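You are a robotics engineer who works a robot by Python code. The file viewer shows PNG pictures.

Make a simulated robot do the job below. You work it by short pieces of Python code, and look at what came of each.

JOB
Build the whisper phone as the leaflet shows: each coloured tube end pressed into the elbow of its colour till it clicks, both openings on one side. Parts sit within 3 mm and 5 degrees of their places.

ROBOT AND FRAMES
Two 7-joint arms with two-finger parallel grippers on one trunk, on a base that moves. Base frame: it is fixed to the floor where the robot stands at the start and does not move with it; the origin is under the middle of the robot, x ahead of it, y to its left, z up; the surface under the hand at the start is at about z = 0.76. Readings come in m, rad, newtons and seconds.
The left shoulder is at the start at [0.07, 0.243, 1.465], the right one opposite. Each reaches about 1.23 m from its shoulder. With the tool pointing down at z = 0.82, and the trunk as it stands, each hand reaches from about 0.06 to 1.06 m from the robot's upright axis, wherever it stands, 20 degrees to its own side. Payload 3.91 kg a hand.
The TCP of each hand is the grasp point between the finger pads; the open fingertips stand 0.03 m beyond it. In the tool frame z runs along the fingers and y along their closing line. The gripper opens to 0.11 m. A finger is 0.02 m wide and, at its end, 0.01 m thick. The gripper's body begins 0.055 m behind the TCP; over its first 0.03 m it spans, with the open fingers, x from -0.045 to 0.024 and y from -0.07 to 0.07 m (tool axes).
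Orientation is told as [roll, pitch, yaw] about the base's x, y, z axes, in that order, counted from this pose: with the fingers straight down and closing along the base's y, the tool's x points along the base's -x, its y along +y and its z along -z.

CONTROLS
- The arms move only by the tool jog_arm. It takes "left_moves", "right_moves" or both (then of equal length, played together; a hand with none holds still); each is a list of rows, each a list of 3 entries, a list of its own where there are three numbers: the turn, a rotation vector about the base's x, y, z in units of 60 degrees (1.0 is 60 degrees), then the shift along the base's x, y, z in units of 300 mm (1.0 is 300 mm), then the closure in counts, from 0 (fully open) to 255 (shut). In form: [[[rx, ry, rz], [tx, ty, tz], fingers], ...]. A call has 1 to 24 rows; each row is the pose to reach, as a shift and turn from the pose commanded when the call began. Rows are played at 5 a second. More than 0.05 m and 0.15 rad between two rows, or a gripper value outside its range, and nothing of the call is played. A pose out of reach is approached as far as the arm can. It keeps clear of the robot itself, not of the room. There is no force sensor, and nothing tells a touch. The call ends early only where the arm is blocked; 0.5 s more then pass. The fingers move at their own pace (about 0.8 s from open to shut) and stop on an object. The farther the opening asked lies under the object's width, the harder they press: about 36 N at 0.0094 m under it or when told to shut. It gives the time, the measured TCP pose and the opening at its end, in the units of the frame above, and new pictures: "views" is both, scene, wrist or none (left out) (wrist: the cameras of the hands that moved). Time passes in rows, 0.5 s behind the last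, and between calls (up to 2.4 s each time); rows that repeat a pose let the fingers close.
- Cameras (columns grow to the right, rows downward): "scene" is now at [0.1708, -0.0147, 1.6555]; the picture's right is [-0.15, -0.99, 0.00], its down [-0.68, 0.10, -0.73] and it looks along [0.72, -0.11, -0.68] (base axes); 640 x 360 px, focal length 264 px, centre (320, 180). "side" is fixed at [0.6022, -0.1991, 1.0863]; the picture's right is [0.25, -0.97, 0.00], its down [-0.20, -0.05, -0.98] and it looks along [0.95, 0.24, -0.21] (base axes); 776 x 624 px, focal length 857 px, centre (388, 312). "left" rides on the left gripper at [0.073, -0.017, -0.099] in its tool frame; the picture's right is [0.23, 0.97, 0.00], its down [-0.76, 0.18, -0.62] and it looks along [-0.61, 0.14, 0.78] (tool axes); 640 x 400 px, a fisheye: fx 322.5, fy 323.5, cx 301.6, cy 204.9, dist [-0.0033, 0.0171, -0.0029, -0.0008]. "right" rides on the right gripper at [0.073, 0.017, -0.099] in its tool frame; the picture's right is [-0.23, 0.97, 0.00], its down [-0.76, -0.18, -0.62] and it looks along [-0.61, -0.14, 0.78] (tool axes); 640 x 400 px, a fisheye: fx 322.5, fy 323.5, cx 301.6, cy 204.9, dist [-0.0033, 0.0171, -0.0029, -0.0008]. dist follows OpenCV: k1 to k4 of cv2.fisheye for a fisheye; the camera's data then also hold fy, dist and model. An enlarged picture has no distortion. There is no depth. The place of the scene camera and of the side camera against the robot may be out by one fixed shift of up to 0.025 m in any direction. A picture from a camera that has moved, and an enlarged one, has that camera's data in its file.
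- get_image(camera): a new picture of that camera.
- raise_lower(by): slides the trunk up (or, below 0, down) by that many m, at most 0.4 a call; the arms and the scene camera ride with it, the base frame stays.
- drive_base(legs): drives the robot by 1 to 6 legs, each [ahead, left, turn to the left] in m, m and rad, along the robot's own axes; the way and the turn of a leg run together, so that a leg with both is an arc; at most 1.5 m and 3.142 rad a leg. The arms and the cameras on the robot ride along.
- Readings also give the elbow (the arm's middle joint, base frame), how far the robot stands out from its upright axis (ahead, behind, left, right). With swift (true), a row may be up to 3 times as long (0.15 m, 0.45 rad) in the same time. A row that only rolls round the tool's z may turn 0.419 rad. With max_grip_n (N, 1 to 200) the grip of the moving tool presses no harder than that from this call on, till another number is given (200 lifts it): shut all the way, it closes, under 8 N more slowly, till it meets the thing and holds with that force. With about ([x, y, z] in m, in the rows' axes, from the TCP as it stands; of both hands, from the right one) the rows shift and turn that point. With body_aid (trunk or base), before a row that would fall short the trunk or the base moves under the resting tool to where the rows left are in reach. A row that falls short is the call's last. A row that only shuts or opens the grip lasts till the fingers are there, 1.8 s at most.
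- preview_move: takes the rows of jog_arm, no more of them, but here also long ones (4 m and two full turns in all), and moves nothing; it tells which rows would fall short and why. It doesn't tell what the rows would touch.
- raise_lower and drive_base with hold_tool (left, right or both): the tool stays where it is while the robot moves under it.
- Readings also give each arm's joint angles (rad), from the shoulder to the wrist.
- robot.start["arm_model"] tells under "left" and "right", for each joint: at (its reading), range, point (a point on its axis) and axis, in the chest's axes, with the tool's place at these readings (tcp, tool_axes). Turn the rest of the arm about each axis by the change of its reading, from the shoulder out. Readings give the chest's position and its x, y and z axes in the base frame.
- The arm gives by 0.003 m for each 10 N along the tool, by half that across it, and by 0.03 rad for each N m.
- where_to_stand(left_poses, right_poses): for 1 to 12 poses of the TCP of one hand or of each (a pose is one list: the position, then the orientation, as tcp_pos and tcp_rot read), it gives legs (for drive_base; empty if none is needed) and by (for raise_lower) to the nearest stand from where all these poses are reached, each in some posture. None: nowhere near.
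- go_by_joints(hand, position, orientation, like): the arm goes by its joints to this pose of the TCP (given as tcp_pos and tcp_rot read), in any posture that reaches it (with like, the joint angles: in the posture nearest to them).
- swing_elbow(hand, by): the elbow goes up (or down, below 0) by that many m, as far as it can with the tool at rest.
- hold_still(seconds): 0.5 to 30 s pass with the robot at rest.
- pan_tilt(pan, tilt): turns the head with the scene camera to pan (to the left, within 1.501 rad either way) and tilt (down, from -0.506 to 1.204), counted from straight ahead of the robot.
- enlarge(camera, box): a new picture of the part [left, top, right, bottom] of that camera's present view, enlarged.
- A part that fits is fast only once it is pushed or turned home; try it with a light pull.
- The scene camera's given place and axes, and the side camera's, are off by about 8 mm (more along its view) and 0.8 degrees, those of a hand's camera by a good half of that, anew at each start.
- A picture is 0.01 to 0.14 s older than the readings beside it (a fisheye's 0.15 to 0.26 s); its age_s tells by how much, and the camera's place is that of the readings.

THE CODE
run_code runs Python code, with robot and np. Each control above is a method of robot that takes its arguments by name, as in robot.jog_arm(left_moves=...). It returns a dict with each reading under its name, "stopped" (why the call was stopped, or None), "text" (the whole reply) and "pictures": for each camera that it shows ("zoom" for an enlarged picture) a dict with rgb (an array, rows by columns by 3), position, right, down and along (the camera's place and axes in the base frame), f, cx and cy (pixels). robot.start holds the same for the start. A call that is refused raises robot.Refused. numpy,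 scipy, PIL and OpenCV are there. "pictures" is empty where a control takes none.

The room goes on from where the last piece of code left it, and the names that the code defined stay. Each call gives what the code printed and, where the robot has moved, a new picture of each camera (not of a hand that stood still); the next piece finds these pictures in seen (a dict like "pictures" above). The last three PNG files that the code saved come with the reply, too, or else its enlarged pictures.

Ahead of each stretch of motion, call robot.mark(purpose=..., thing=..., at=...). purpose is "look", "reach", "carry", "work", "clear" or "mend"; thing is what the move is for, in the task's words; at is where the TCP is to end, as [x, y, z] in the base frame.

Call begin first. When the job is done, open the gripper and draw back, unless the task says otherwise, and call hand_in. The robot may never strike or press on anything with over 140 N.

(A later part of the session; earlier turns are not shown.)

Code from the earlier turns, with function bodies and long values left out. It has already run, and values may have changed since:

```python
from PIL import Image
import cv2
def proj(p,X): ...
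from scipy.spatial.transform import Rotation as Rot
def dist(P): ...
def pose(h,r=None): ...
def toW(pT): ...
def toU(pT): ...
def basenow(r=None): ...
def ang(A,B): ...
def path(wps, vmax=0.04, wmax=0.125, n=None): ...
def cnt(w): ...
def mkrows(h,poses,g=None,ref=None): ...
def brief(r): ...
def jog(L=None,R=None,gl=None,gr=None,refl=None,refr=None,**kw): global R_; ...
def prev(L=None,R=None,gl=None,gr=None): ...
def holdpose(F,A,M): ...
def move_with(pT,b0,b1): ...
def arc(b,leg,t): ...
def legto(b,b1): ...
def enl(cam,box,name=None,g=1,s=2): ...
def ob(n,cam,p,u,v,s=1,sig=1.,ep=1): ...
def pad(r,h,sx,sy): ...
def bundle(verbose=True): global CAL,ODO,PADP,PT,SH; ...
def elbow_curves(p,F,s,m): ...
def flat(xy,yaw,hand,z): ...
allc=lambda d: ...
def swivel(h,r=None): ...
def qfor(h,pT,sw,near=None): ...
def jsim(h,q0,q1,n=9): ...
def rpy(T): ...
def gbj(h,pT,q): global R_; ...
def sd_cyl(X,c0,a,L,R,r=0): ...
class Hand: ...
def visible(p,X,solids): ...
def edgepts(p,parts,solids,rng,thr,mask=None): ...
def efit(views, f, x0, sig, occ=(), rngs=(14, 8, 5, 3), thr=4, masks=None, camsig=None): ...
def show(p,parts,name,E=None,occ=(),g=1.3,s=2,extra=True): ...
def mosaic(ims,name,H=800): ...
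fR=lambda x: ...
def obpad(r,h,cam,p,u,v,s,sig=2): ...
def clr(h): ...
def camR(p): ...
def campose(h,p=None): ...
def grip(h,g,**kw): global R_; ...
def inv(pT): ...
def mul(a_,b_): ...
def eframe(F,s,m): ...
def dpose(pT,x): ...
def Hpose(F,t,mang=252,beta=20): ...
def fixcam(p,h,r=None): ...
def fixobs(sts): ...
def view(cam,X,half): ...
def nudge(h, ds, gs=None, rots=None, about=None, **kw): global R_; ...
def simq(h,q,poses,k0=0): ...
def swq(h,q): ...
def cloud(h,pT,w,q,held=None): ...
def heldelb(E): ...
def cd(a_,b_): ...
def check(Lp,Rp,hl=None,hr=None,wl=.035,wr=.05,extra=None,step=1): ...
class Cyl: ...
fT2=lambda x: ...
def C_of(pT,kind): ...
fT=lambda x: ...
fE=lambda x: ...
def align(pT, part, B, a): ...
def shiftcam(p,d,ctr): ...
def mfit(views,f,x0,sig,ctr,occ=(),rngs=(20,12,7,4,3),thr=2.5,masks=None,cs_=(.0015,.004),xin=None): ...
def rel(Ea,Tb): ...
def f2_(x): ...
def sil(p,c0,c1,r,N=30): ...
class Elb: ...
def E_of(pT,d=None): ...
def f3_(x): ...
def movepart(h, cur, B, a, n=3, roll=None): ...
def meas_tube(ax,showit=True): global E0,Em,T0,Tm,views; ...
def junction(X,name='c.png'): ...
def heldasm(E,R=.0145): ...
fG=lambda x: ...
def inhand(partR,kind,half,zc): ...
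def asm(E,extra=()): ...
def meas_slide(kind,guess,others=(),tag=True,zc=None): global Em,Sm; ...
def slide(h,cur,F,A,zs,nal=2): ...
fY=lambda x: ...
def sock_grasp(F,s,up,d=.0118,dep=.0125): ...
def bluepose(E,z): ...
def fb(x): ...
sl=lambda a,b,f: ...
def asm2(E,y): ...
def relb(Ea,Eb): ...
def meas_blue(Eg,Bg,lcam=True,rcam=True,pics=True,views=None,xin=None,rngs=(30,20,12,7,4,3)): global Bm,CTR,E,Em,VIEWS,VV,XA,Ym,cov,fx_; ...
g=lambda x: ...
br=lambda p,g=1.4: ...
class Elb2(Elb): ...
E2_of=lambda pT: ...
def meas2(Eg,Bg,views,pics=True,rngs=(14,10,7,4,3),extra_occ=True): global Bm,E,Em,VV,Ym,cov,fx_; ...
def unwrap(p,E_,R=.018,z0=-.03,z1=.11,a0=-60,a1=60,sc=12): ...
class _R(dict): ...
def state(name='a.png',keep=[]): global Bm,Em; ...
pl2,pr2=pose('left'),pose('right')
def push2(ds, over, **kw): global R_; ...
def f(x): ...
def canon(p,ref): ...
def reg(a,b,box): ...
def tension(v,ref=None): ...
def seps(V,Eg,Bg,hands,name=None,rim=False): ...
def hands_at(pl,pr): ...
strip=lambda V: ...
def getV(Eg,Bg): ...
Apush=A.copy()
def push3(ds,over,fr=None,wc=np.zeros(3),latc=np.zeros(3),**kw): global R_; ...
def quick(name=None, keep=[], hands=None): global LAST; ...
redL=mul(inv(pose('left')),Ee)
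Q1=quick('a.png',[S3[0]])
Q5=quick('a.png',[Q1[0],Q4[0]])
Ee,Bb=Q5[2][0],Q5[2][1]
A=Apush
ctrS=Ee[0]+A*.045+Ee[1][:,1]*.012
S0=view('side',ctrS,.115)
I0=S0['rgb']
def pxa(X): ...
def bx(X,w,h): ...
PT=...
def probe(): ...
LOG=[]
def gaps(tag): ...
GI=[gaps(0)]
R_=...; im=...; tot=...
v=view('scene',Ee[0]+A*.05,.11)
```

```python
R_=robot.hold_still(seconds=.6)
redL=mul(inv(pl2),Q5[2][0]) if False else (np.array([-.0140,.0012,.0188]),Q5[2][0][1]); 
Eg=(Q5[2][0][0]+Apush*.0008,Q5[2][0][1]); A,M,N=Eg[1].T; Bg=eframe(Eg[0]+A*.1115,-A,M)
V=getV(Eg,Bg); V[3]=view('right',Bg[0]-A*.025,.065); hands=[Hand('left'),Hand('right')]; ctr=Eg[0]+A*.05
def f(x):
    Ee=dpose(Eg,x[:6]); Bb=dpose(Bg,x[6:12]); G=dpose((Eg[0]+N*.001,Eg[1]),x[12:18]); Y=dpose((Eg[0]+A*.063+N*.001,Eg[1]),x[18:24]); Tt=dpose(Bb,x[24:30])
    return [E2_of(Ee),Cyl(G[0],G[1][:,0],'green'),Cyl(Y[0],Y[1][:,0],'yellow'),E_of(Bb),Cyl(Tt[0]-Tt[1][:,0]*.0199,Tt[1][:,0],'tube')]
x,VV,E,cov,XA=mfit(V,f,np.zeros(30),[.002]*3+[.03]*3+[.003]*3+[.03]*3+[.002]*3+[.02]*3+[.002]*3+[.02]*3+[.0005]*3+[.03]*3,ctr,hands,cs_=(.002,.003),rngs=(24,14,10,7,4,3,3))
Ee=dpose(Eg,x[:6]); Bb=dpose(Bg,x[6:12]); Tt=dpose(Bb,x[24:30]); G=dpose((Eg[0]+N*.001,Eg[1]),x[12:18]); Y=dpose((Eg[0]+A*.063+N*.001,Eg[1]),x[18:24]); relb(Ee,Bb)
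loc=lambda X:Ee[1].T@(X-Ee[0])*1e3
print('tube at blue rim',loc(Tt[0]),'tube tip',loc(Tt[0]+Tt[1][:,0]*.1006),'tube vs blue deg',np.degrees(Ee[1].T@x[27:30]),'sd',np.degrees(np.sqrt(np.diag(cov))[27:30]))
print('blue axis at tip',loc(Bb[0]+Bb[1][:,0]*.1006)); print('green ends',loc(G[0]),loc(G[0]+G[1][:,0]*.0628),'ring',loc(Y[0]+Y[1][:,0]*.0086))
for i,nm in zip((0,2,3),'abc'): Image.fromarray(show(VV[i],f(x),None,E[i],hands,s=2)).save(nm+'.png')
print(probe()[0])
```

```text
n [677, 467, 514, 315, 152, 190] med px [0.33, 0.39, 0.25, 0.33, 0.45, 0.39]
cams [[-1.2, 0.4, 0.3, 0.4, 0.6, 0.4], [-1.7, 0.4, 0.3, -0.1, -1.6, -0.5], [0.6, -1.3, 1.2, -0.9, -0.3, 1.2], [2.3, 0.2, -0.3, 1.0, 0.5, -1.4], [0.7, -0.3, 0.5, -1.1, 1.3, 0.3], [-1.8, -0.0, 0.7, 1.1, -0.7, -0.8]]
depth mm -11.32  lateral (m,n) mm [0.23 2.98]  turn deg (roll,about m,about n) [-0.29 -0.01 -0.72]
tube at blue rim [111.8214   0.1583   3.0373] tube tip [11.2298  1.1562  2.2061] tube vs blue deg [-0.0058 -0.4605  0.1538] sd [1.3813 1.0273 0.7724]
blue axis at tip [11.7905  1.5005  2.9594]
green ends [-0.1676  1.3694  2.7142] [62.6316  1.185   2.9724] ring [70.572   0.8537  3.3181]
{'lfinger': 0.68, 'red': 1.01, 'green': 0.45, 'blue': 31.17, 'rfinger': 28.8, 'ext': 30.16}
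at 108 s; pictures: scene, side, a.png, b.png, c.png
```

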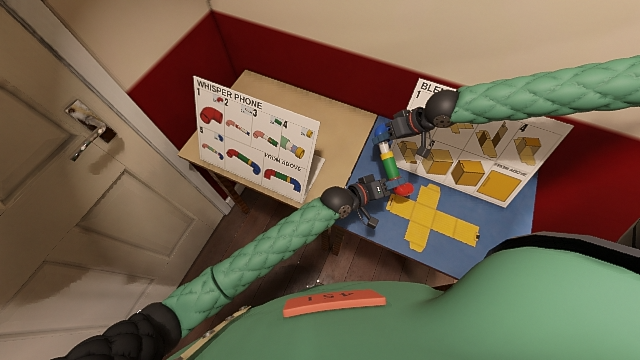

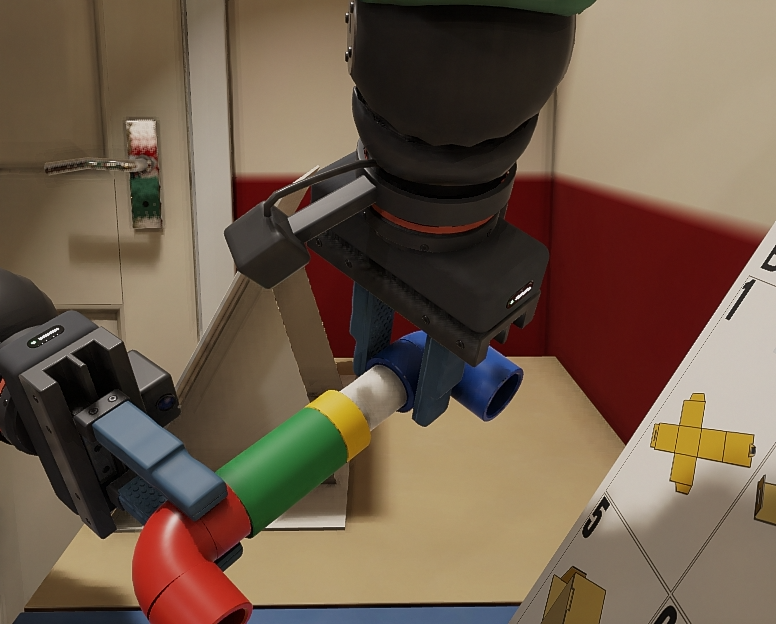

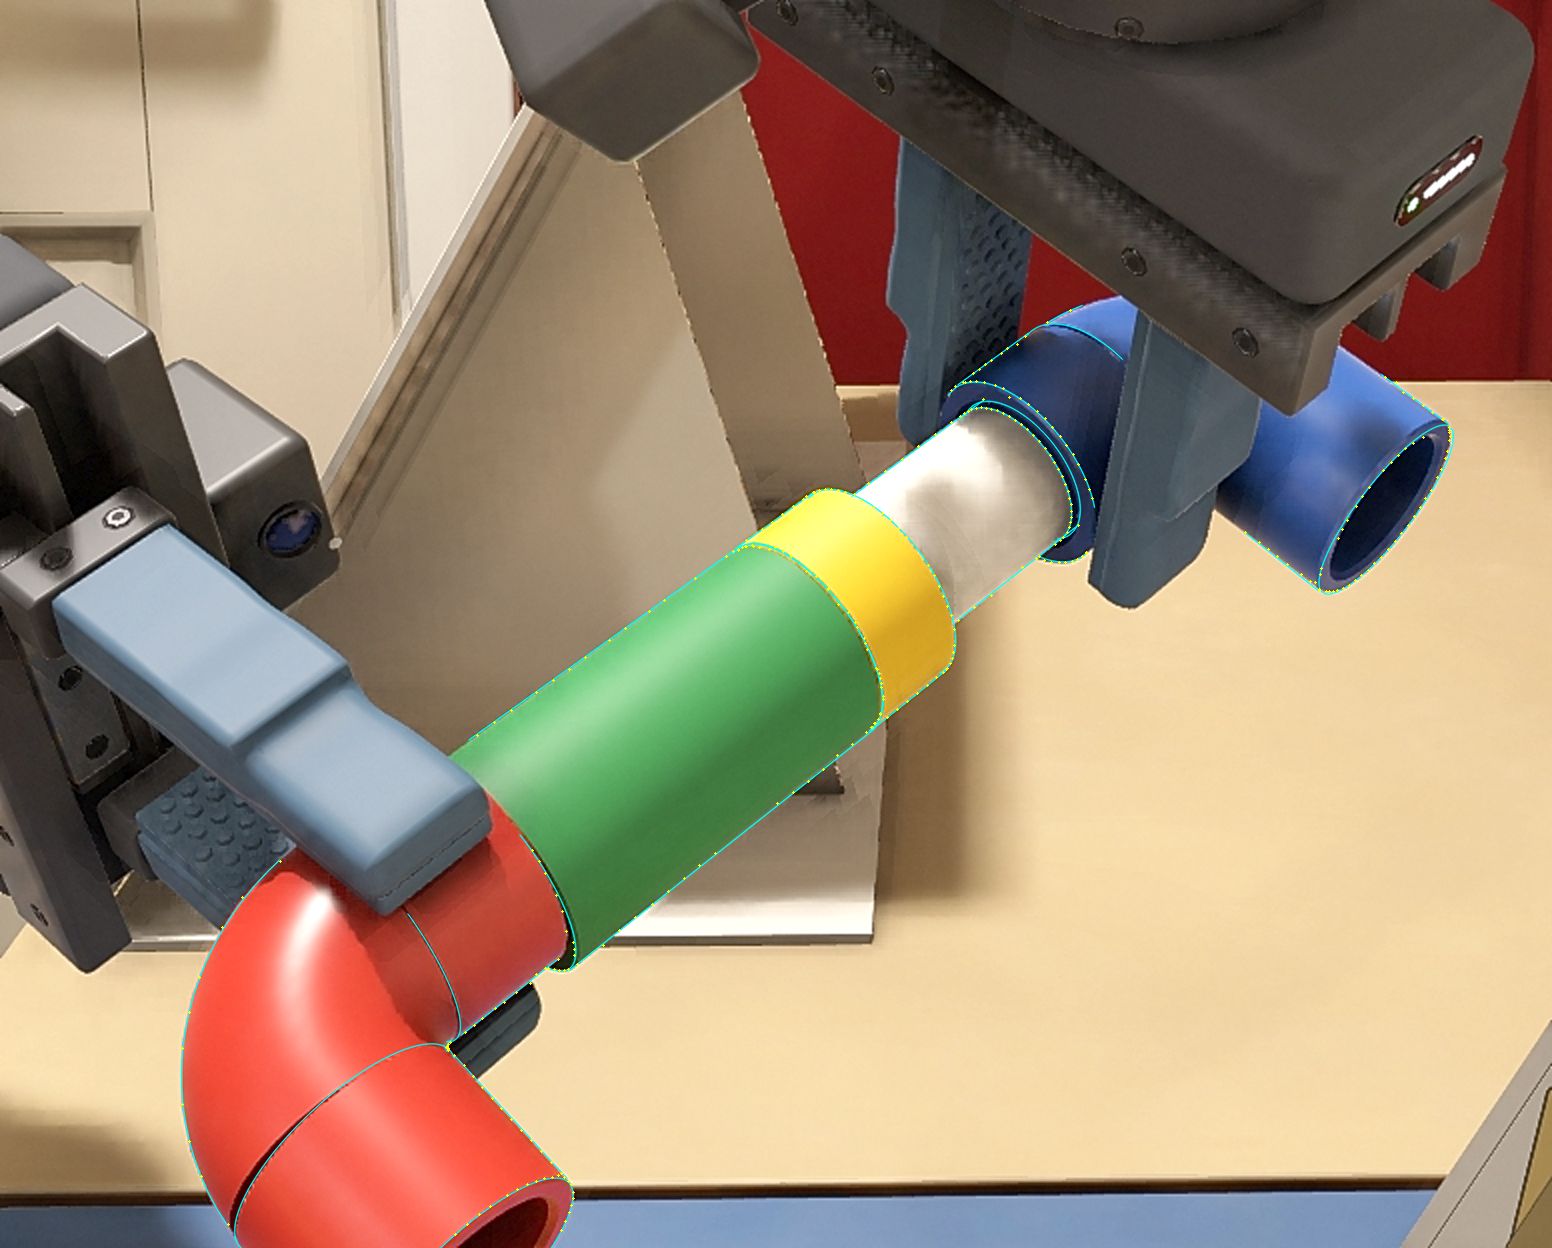

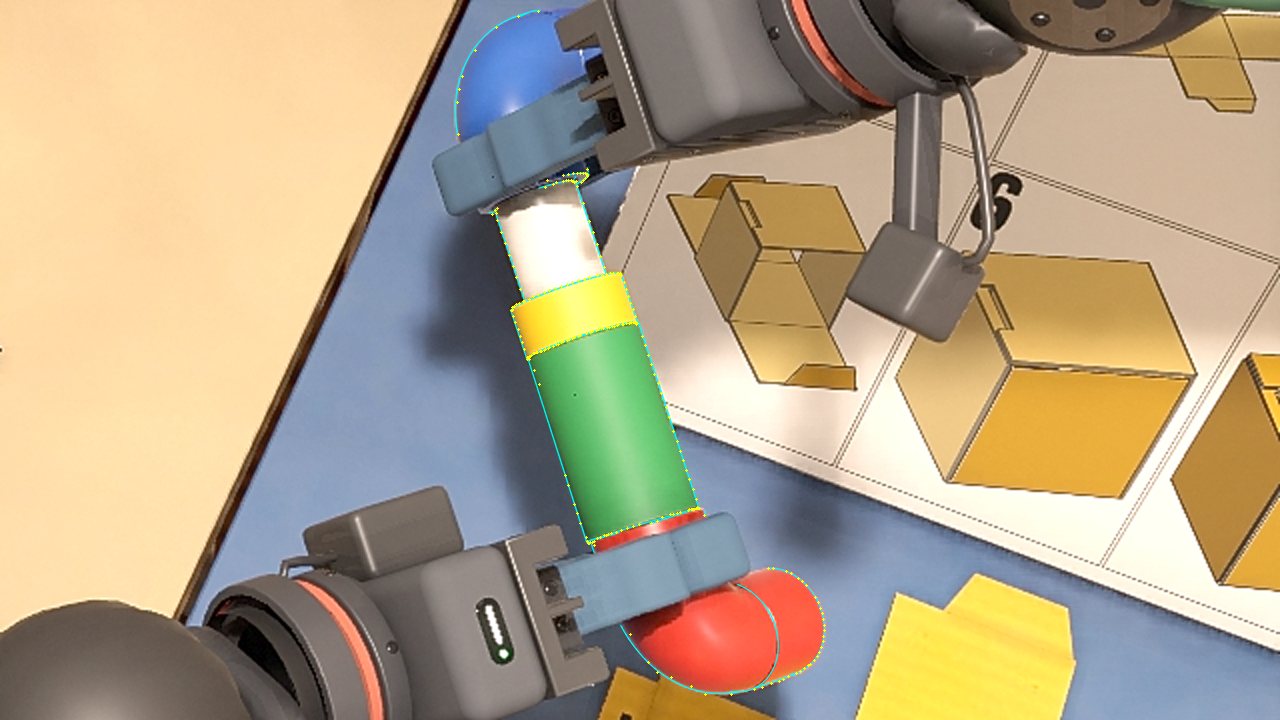

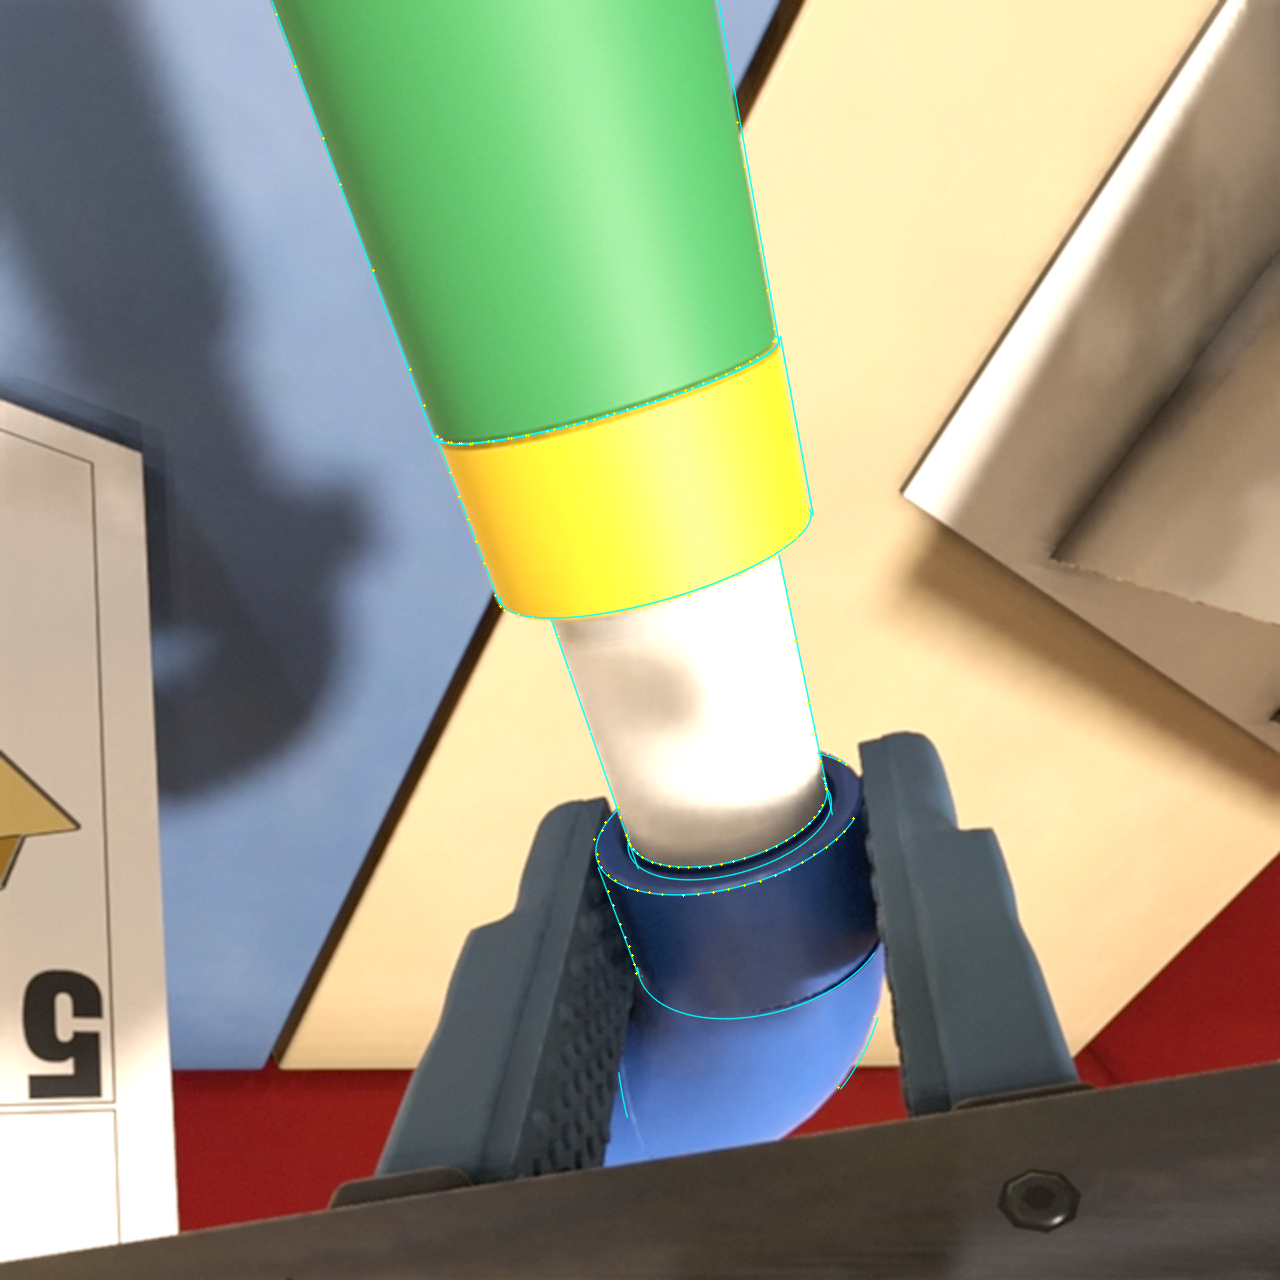

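```python
A,M,N=Ee[1].T; Apush=A.copy(); tip=Tt[0]+Tt[1][:,0]*.1006; p=pose('right')[0]
wc=np.radians(.35)*M+np.radians(.3)*N+np.radians(.15)*A; latc=-(M*.0011+N*.00225)
print('blue end after',Ee[1].T@(tip+latc+Rot.from_rotvec(wc).apply(Tt[0]-tip)-Ee[0])*1e3)
dd=np.array([2,5,8,11,14.5,19.5,24.5,27.5,28.4,28.4])*1e-3; fr=[.6,1,1,1,1,1,1,1,1,1]
ds=[-A*d+latc*f_+Rot.from_rotvec(wc*f_).apply(p-tip)-(p-tip) for d,f_ in zip(dd,fr)]
redL=mul(inv(pose('left')),Ee); blueR=mul(inv(pose('right')),Bb)
robot.mark(purpose='mend',thing='red tube end back into the red elbow',at=[float(x) for x in p+ds[-1]])
r=nudge('right',ds,rots=[wc*f_ for f_ in fr])
print(probe()[0])
Q6=quick('a.png',[Q1[0]]); Image.fromarray(gaps(0)).save('b.png')
```

```text
blue end after [111.8285  -0.4164   0.1709]
moved mm [-18.3244  20.9348  -6.    ] asked [-19.4248  19.818   -7.1365]
t 109.9 stopped None
left uvz [ 0.918  -0.2531  0.8961] rot [-1.284, -0.371, -0.555] w 0.0342 q [0.244, 0.22, -1.239, 1.78, 0.777, -0.38, 0.693] elb [1.2727 0.3342 0.9473]
right uvz [ 0.9657 -0.3421  0.9433] rot [0.489, -0.356, -0.584] w 0.0347 q [1.094, 1.377, -1.892, 2.169, 0.977, -0.408, 0.89] elb [ 0.4488 -0.3838  1.3896]
{'lfinger': 0.66, 'red': 0.82, 'green': 0.76, 'blue': 4.99, 'rfinger': 4.28, 'ext': 4.17}
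n [558, 367, 461, 155, 153, 200] med px [0.27, 0.32, 0.21, 0.15, 0.33, 0.25]
cams [[-0.9, -0.8, 0.9, 0.7, -0.3, -1.2], [-0.2, -0.7, 0.7, 0.7, 0.1, -0.0], [2.2, -1.7, 1.6, -0.2, -0.7, -0.1], [-1.7, 1.0, -1.9, -0.3, 0.0, 0.6], [2.4, -0.2, 0.7, -1.1, 1.6, -0.0], [-0.1, -0.2, 0.3, 0.7, -0.6, 0.4]]
depth mm 17.11  lateral (m,n) mm [ 0.72 -1.88]  turn deg (roll,about m,about n) [-0.15 -1.53 -1.03]
green in red frame [0.1504 0.059  0.2017] [-0.1158  0.4912] sd deg [0.3453 0.3338 0.3537 0.23   0.7271 0.525 ]
lfinger [-5.89  1.48] along -1.71; red [-6.2  2.1] along -1.89; blue [-1.32 -8.96] along 1.25; rfinger [-5.18 -6.15] along -0.19
at 110 s; pictures: scene, right, side, a.png, b.png
```

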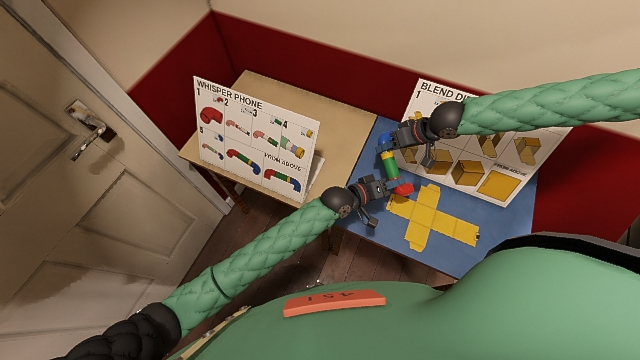

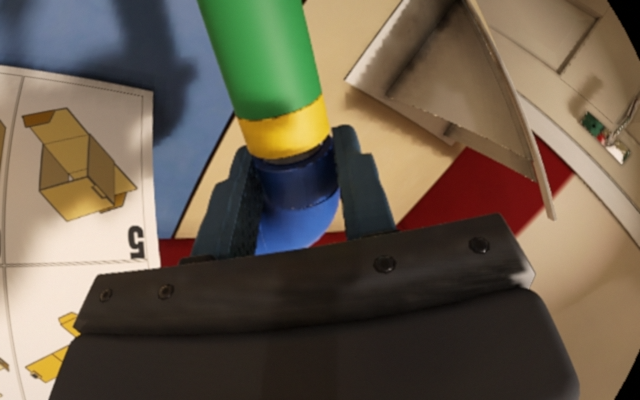

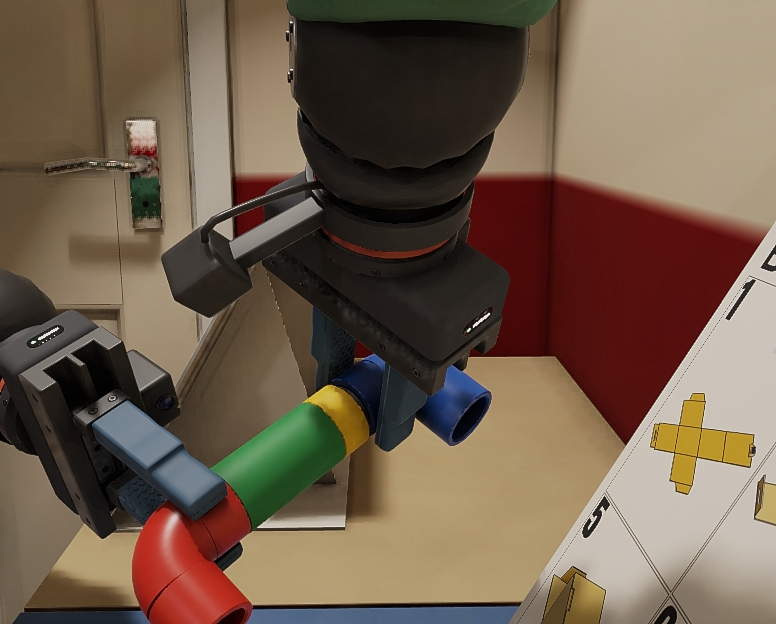

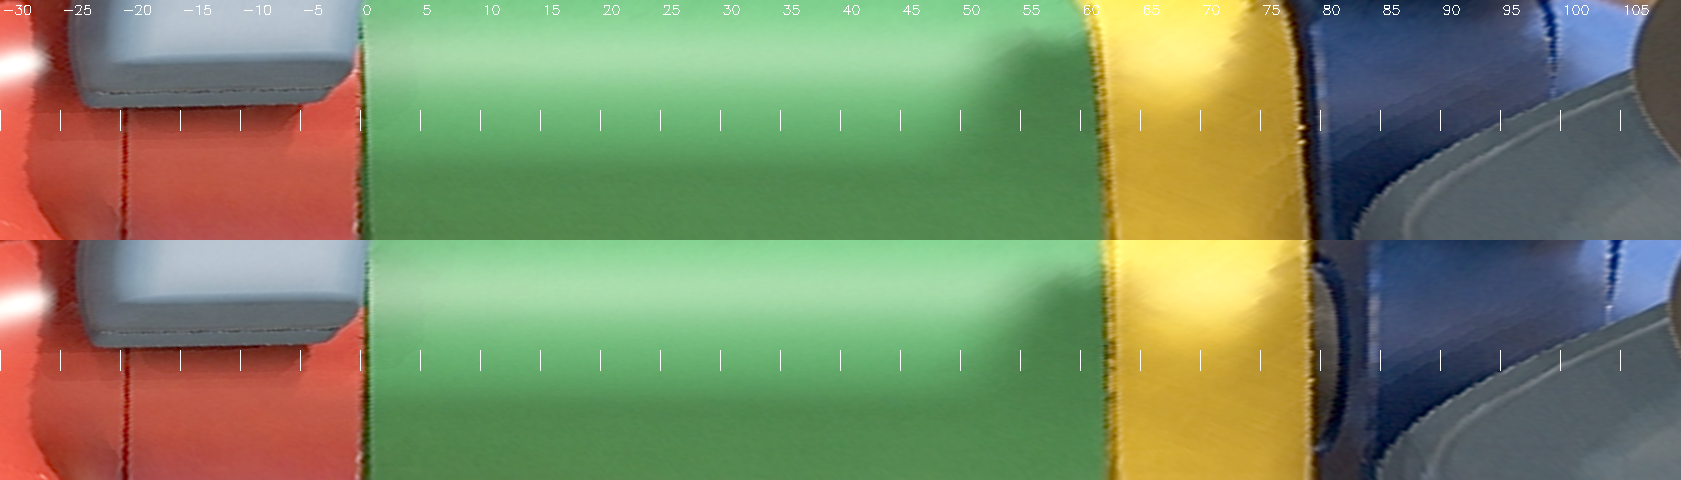

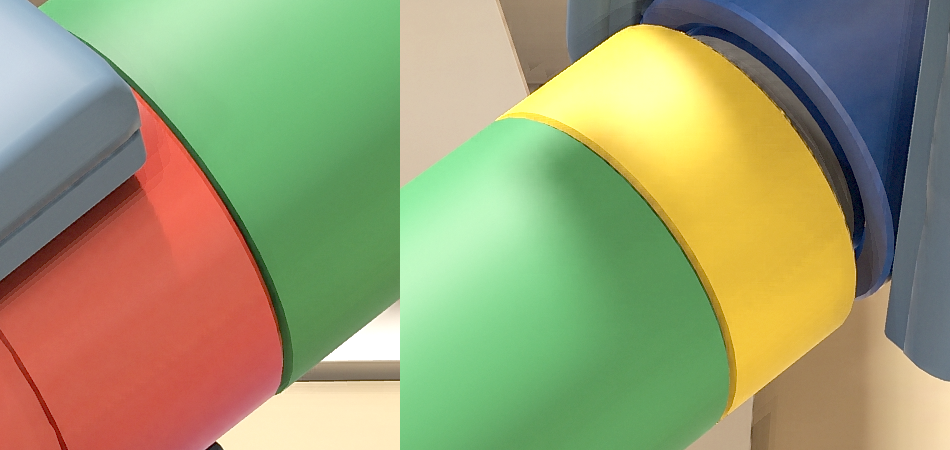

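```python
tension(V[0]); tension(Q6[1][0])
Eg=Ee; A,M,N=Eg[1].T; Bg=eframe(Eg[0]+A*.084,-A,M); V7=getV(Eg,Bg); hands=[Hand('left'),Hand('right')]
def f(x):
    Ee_=dpose(Eg,x[:6]); Bb=dpose(Bg,x[6:12]); G=dpose((Eg[0]+N*.0004,Eg[1]),x[12:18]); Y=dpose((Eg[0]+A*.0625+N*.0004,Eg[1]),x[18:24])
    return [E2_of(Ee_),Cyl(G[0],G[1][:,0],'green'),Cyl(Y[0],Y[1][:,0],'yellow'),E_of(Bb)]
x,VV,E,cov,XA=mfit(V7,f,np.zeros(24),[.001]*3+[.01]*3+[.003]*3+[.03]*3+[.002]*3+[.02]*3+[.002]*3+[.02]*3,Eg[0]+A*.04,hands,cs_=(.002,.003),rngs=(20,14,10,7,4,3,3))
E7=dpose(Eg,x[:6]); B7=dpose(Bg,x[6:12]); G=dpose((Eg[0]+N*.0004,Eg[1]),x[12:18]); Y=dpose((Eg[0]+A*.0625+N*.0004,Eg[1]),x[18:24]); relb(E7,B7)
loc=lambda X:E7[1].T@(X-E7[0])*1e3
print('red turn',np.degrees(Eg[1].T@x[3:6]),'green ends',loc(G[0]),loc(G[0]+G[1][:,0]*.0628),'ring',loc(Y[0]+Y[1][:,0]*.0086))
for i,nm in zip((1,2,3),'abc'): Image.fromarray(show(VV[i],f(x),None,E[i],hands,s=2)).save(nm+'.png')
```

```text
lfinger [-4.74  1.4 ] along -1.41; red [-6.06  2.99] along -2.01; blue [ 52.15 -48.  ] along 21.25; rfinger [ 53.28 -45.74] along 21.13
lfinger [-5.89  1.48] along -1.71; red [-6.2  2.1] along -1.89; blue [-1.32 -8.96] along 1.25; rfinger [-5.18 -6.15] along -0.19
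n [576, 401, 452, 239, 166, 203] med px [0.28, 0.34, 0.26, 0.18, 0.26, 0.31]
cams [[-1.2, 0.2, 0.2, 0.7, 0.3, -0.2], [-0.8, 0.3, 0.1, 0.7, 0.3, 0.0], [0.8, -1.6, 0.2, -0.7, -1.1, 0.2], [1.3, -1.2, -0.1, 0.1, 0.2, 0.1], [1.0, -0.1, 0.4, -1.1, 1.3, 0.2], [-1.3, 0.2, 0.2, 0.8, -0.5, -0.4]]
depth mm 18.46  lateral (m,n) mm [ 0.56 -1.57]  turn deg (roll,about m,about n) [ 0.19  0.65 -0.82]
red turn [-0.0815  0.0684 -0.0825] green ends [-0.4029 -0.0211  0.1367] [62.3934 -0.1971  0.7977] ring [70.7452 -0.1985  0.4413]
at 110 s; pictures: a.png, b.png, c.png
```

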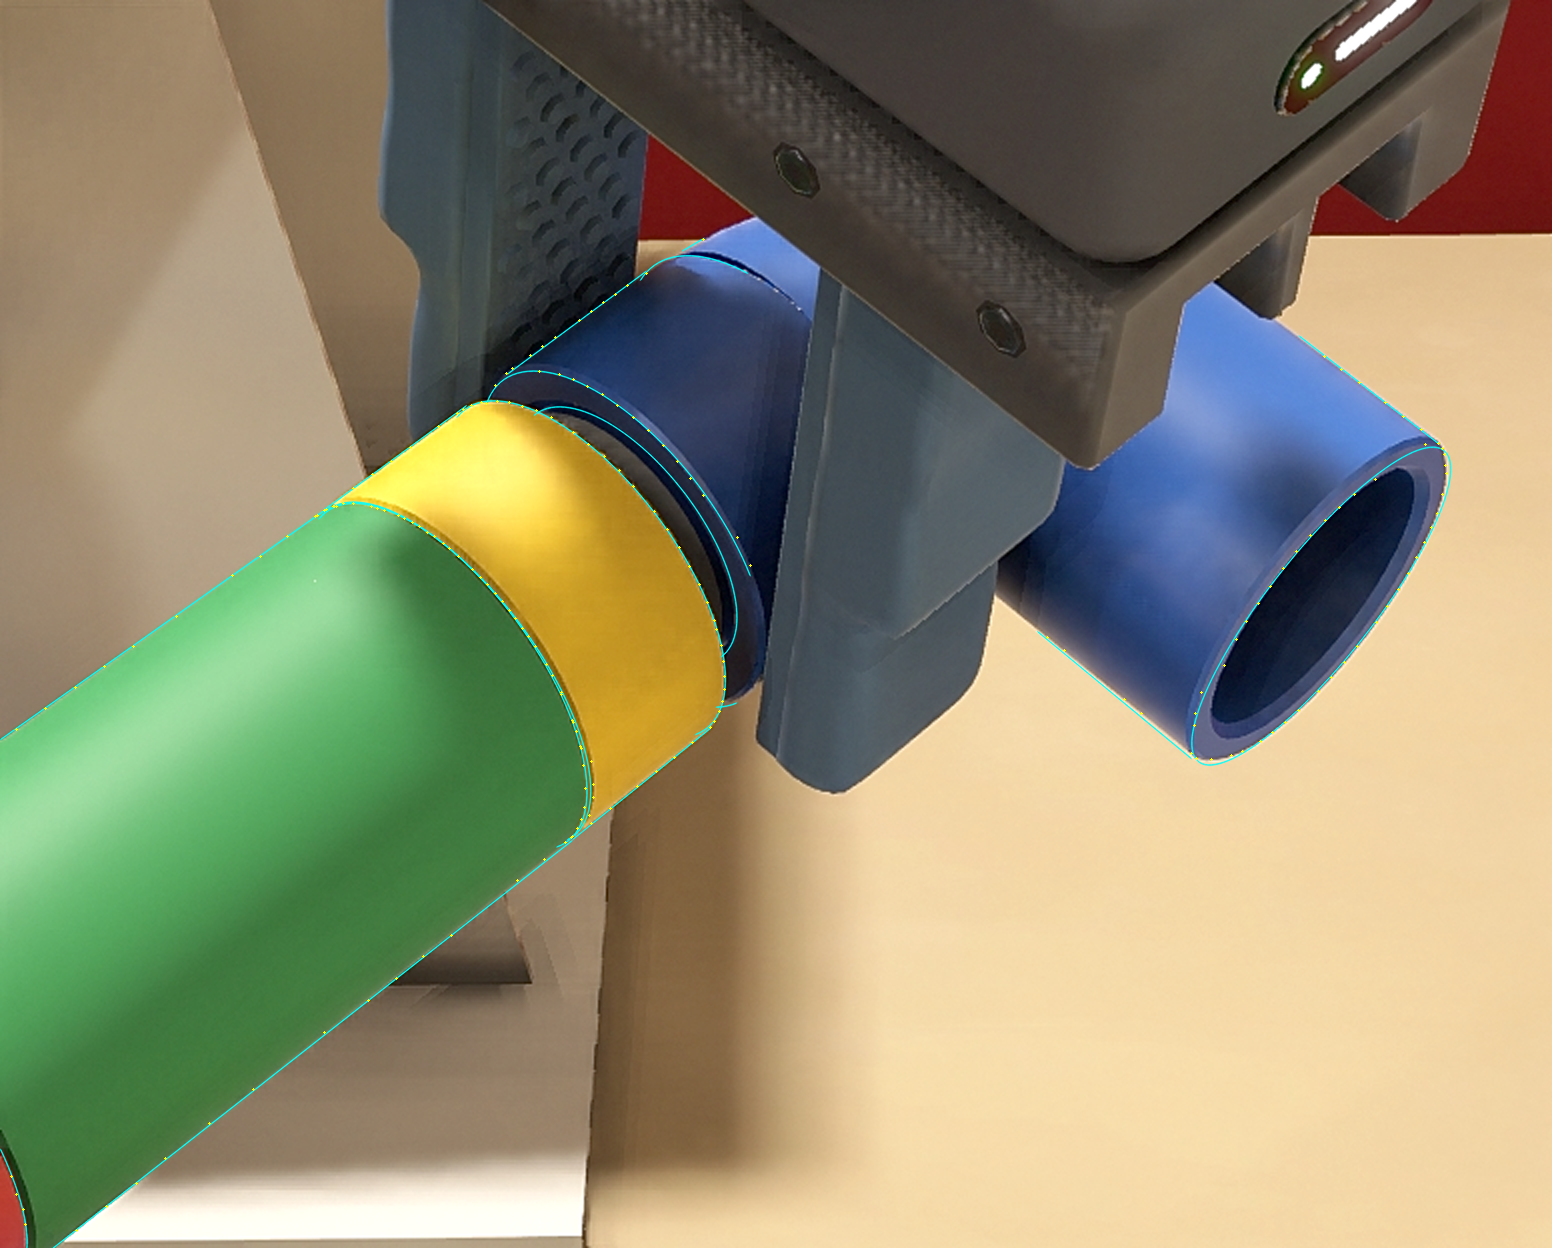

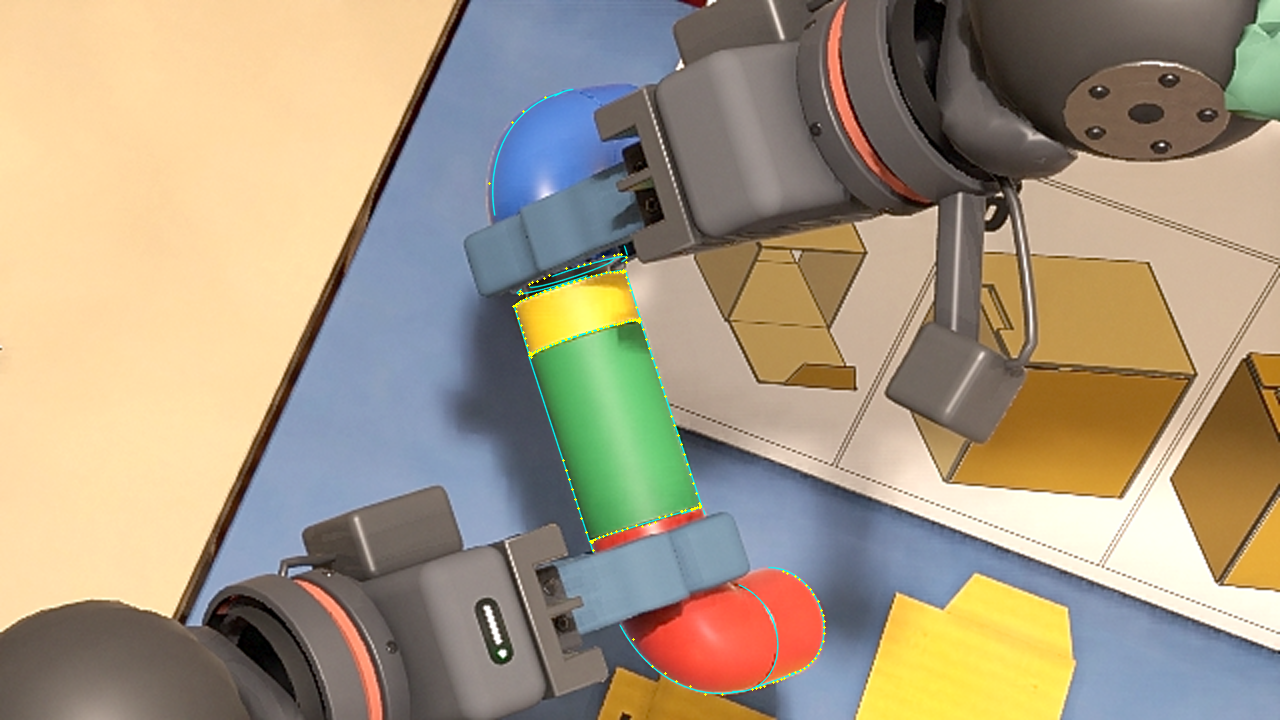

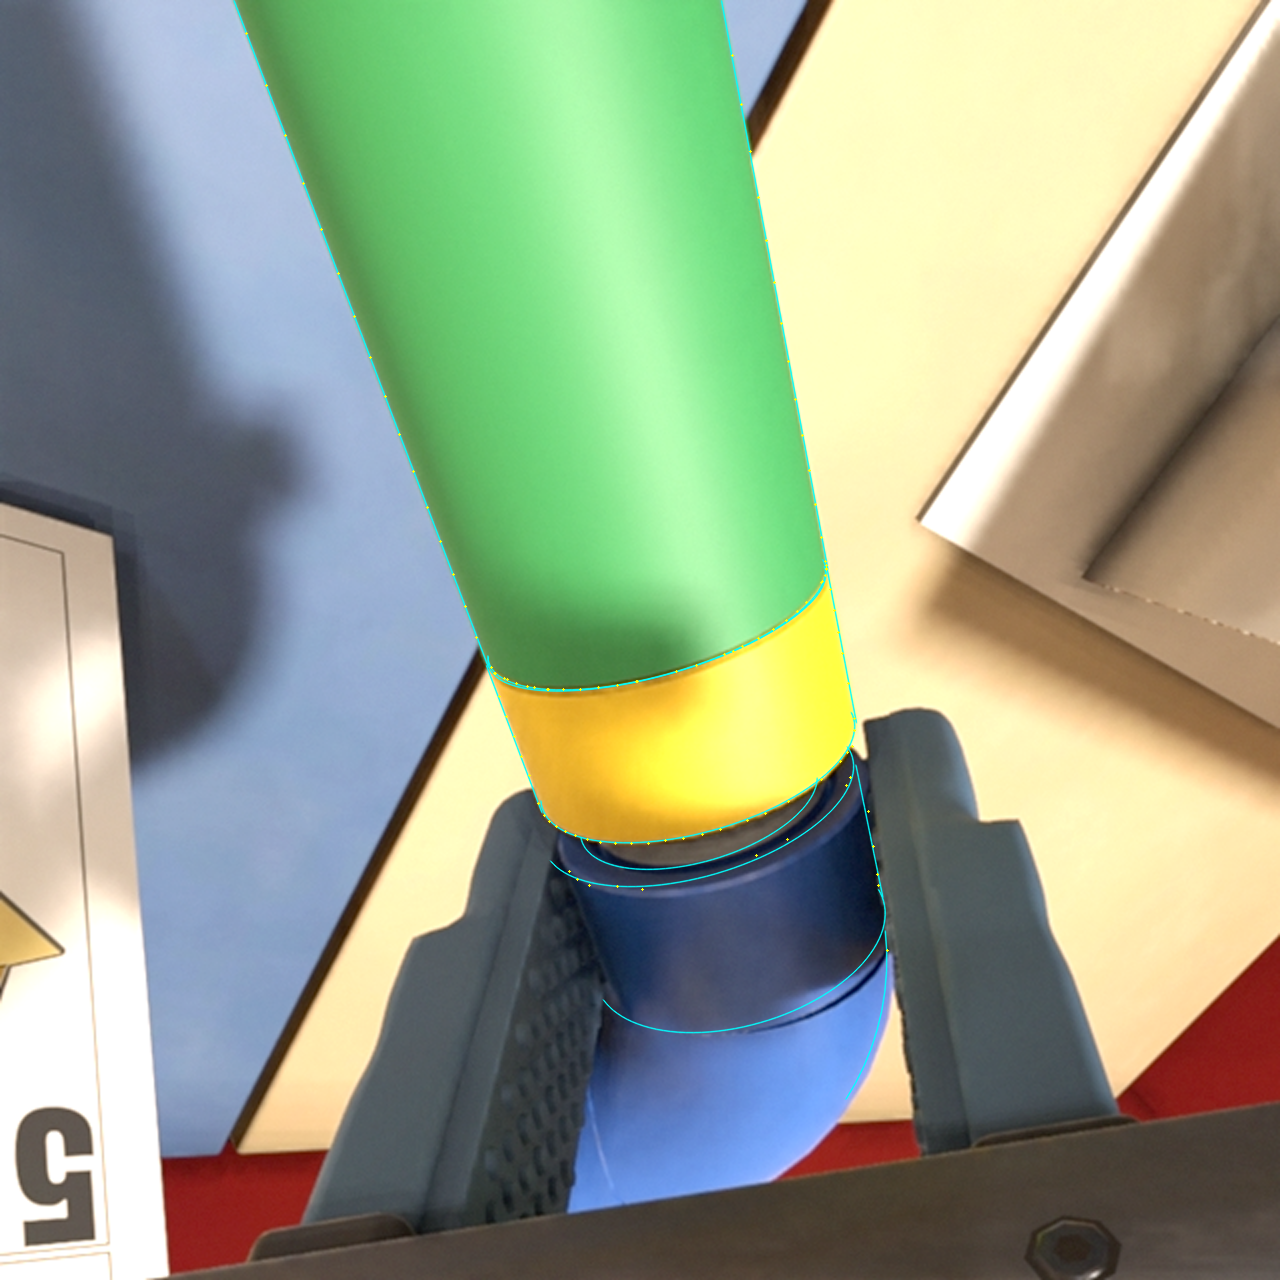

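```python
A,M,N=Ee[1].T; Apush=A.copy()
cF=Ee[0]-A*.014; cB=Ee[0]+A*.082
Z1=view('side',cF,.03); Z2=view('side',cB,.03)
def pxa2(S,X): return np.diff(proj(S,np.array([X,X+A*.001])),axis=0)[0]
def fine():
    a_=canon(view('side',cF,.03),Z1); b_=canon(view('side',cB,.03),Z2); o={}
    for k,S,im,box,X in(('finger',Z1,a_,(230,130,480,330),cF),('ring',Z2,b_,(200,250,380,430),cB),('rfinger',Z2,b_,(520,330,690,560),cB)):
        d=np.array(reg(S['rgb'],im,box)); u_=pxa2(S,X); o[k]=(round(float(d[:2]@u_/(u_@u_)),2),round(float(d[:2]@np.array([-u_[1],u_[0]])/(u_@u_)),2))
    return o,br(b_,1.3)[120:480,300:600]
im=np.hstack([br(Z1,1.2),br(Z2,1.2)]); cv2.rectangle(im,(230,130),(480,330),(0,255,255)); cv2.rectangle(im,(976,250),(1156,430),(0,255,255)); cv2.rectangle(im,(1296,330),(1466,560),(0,255,255)); Image.fromarray(im).save('b.png')
o,g=fine(); GI=[g]; print(o); tot=0
robot.mark(purpose='work',thing='red tube end pressed home till it clicks',at=[float(x) for x in pose('right')[0]-A*.005])
for k,st in enumerate([1.6,1.2,1.2,1.2,1.5]):
    d=-A*st*1e-3+(N*.0005+M*.0001 if k==0 else 0)
    R_=robot.jog_arm(right_moves=[[[0,0,0],(d/.3).tolist(),255]]*3); tot+=st
    o,g=fine(); GI.append(g); print(round(tot,1),o,R_['clock'])
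Image.fromarray(np.hstack(GI)).save('a.png')
```

```text
Traceback (most recent call last):
  File "code118", line 12, in <module>
    o,g=fine(); GI=[g]; print(o); tot=0
        ~~~~^^
  File "code118", line 10, in fine
    return o,br(b_,1.3)[120:480,300:600]
             ~~^^^^^^^^
  File "code94", line 4, in <lambda>
    br=lambda p,g=1.4:np.clip(255*(p['rgb']/255.)**.6*g,0,255).astype(np.uint8)
                                   ~^^^^^^^
IndexError: only integers, slices (`:`), ellipsis (`...`), numpy.newaxis (`None`) and integer or boolean arrays are valid indices
at 110 s; pictures: b.png
```

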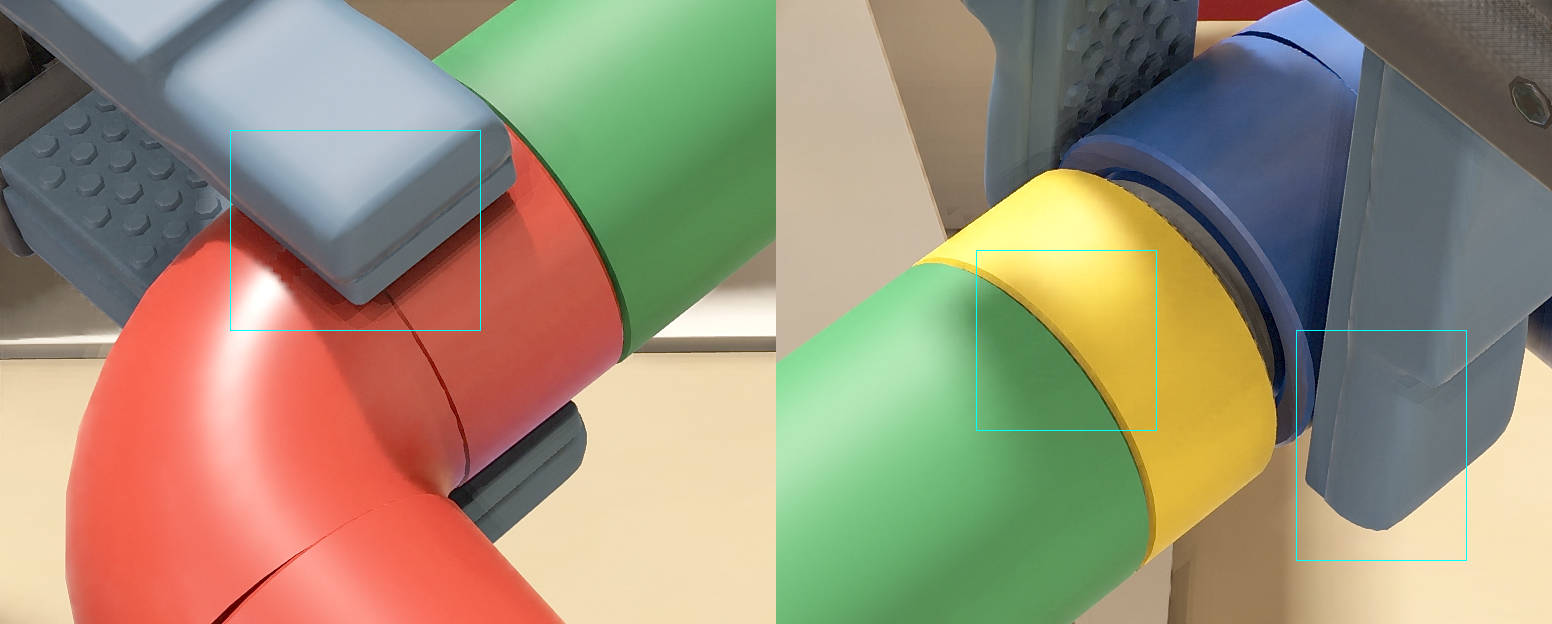

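```python
def fine():
    a_=canon(view('side',cF,.03),Z1); b_=canon(view('side',cB,.03),Z2); o={}
    for k,S,im,box,X in(('finger',Z1,a_,(230,130,480,330),cF),('ring',Z2,b_,(200,250,380,430),cB),('rfinger',Z2,b_,(540,330,700,560),cB)):
        d=np.array(reg(S['rgb'],im,box)); u_=pxa2(S,X); o[k]=(round(float(d[:2]@u_/(u_@u_)),2),round(float(d[:2]@np.array([-u_[1],u_[0]])/(u_@u_)),2))
    return o,br({'rgb':b_},1.3)[120:520,260:570]
o,g=fine(); GI=[g]; print(o); tot=0
robot.mark(purpose='work',thing='red tube end pressed home till it clicks',at=[float(x) for x in pose('right')[0]-A*.005])
for k,st in enumerate([1.6,1.2,1.2,1.2,1.5]):
    d=-A*st*1e-3+(N*.0005+M*.0001 if k==0 else 0)
    R_=robot.jog_arm(right_moves=[[[0,0,0],(d/.3).tolist(),255]]*3); tot+=st
    o,g=fine(); GI.append(g); print(round(tot,1),o,R_['clock'])
Image.fromarray(np.hstack(GI)).save('a.png')
```

```text
{'finger': (-0.0, -0.02), 'ring': (-0.01, -0.0), 'rfinger': (-0.01, -0.02)}
1.6 {'finger': (-0.07, 0.07), 'ring': (-0.24, 0.19), 'rfinger': (-2.03, 0.36)} 110.6
2.8 {'finger': (-0.3, 0.17), 'ring': (-0.58, 0.55), 'rfinger': (-2.52, 0.69)} 111.3
4.0 {'finger': (-1.03, 0.24), 'ring': (-1.14, 0.64), 'rfinger': (-3.12, 0.94)} 112.1
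5.2 {'finger': (-1.48, 0.28), 'ring': (-1.53, 0.69), 'rfinger': (-3.47, 0.97)} 112.7
6.7 {'finger': (-2.0, -0.01), 'ring': (-2.71, 0.17), 'rfinger': (-5.07, 0.3)} 113.6
at 114 s; pictures: scene, right, side, a.png
```

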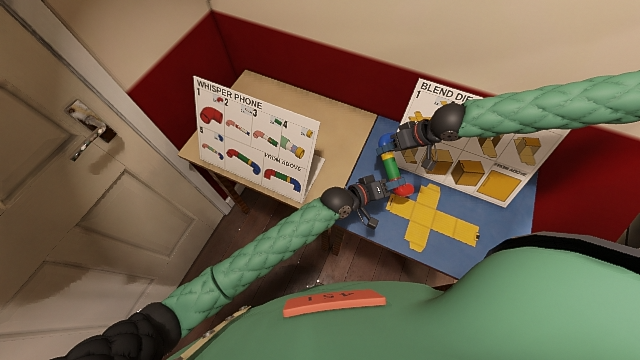

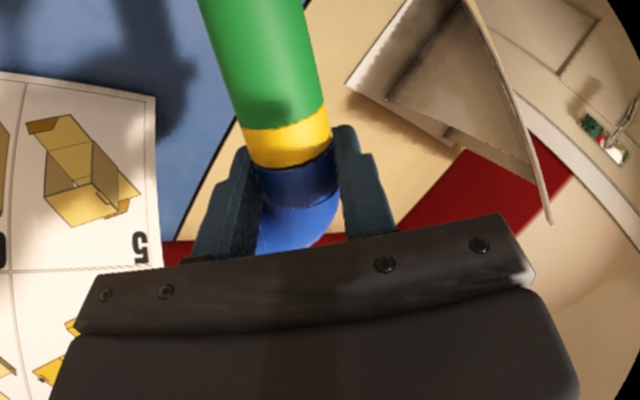

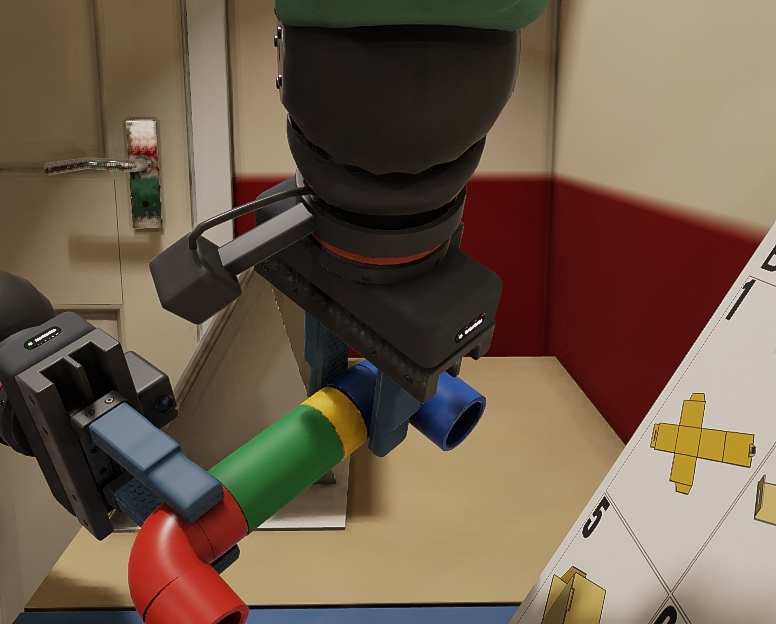

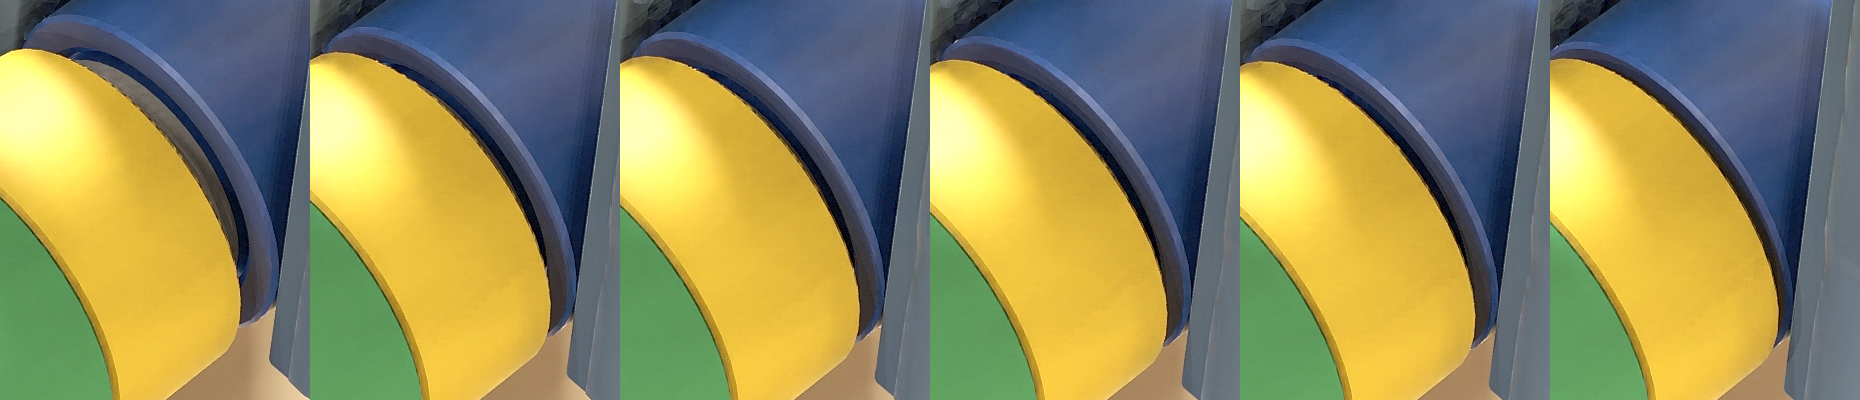

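```python
o0,g=fine(); GI=[g]; tot=0
def rg():
    return br(view('side',Ee[0],.024),1.3)[130:530,300:610]
GR2=[rg()]
robot.mark(purpose='work',thing='light pull on the red joint',at=[float(x) for x in pose('right')[0]+A*.003])
for k,st in enumerate([3.4,.9,.8,.7]):
    rows=[[[0,0,0],(A*st*f_*1e-3/.3).tolist(),255] for f_ in([.6,1,1,1] if k==0 else [1,1,1])]
    R_=robot.jog_arm(right_moves=rows); tot+=st
    o,g=fine(); GI.append(g); GR2.append(rg()); ext=(o['rfinger'][0]-o0['rfinger'][0])-(o['finger'][0]-o0['finger'][0]); print(round(tot,1),o,'ext',round(ext,2),R_['clock'])
    if o['finger'][0]>.42 or ext>1.1: break
Image.fromarray(np.vstack([np.hstack(GI),np.hstack(GR2)])).save('a.png')
```

```text
3.4 {'finger': (0.08, 0.19), 'ring': (-0.74, 0.65), 'rfinger': (-3.35, 0.87)} ext -0.36 114.5
4.3 {'finger': (-0.2, 0.23), 'ring': (0.15, 0.53), 'rfinger': (-2.1, 0.85)} ext 1.17 115.2
at 115 s; pictures: scene, side, a.png
```

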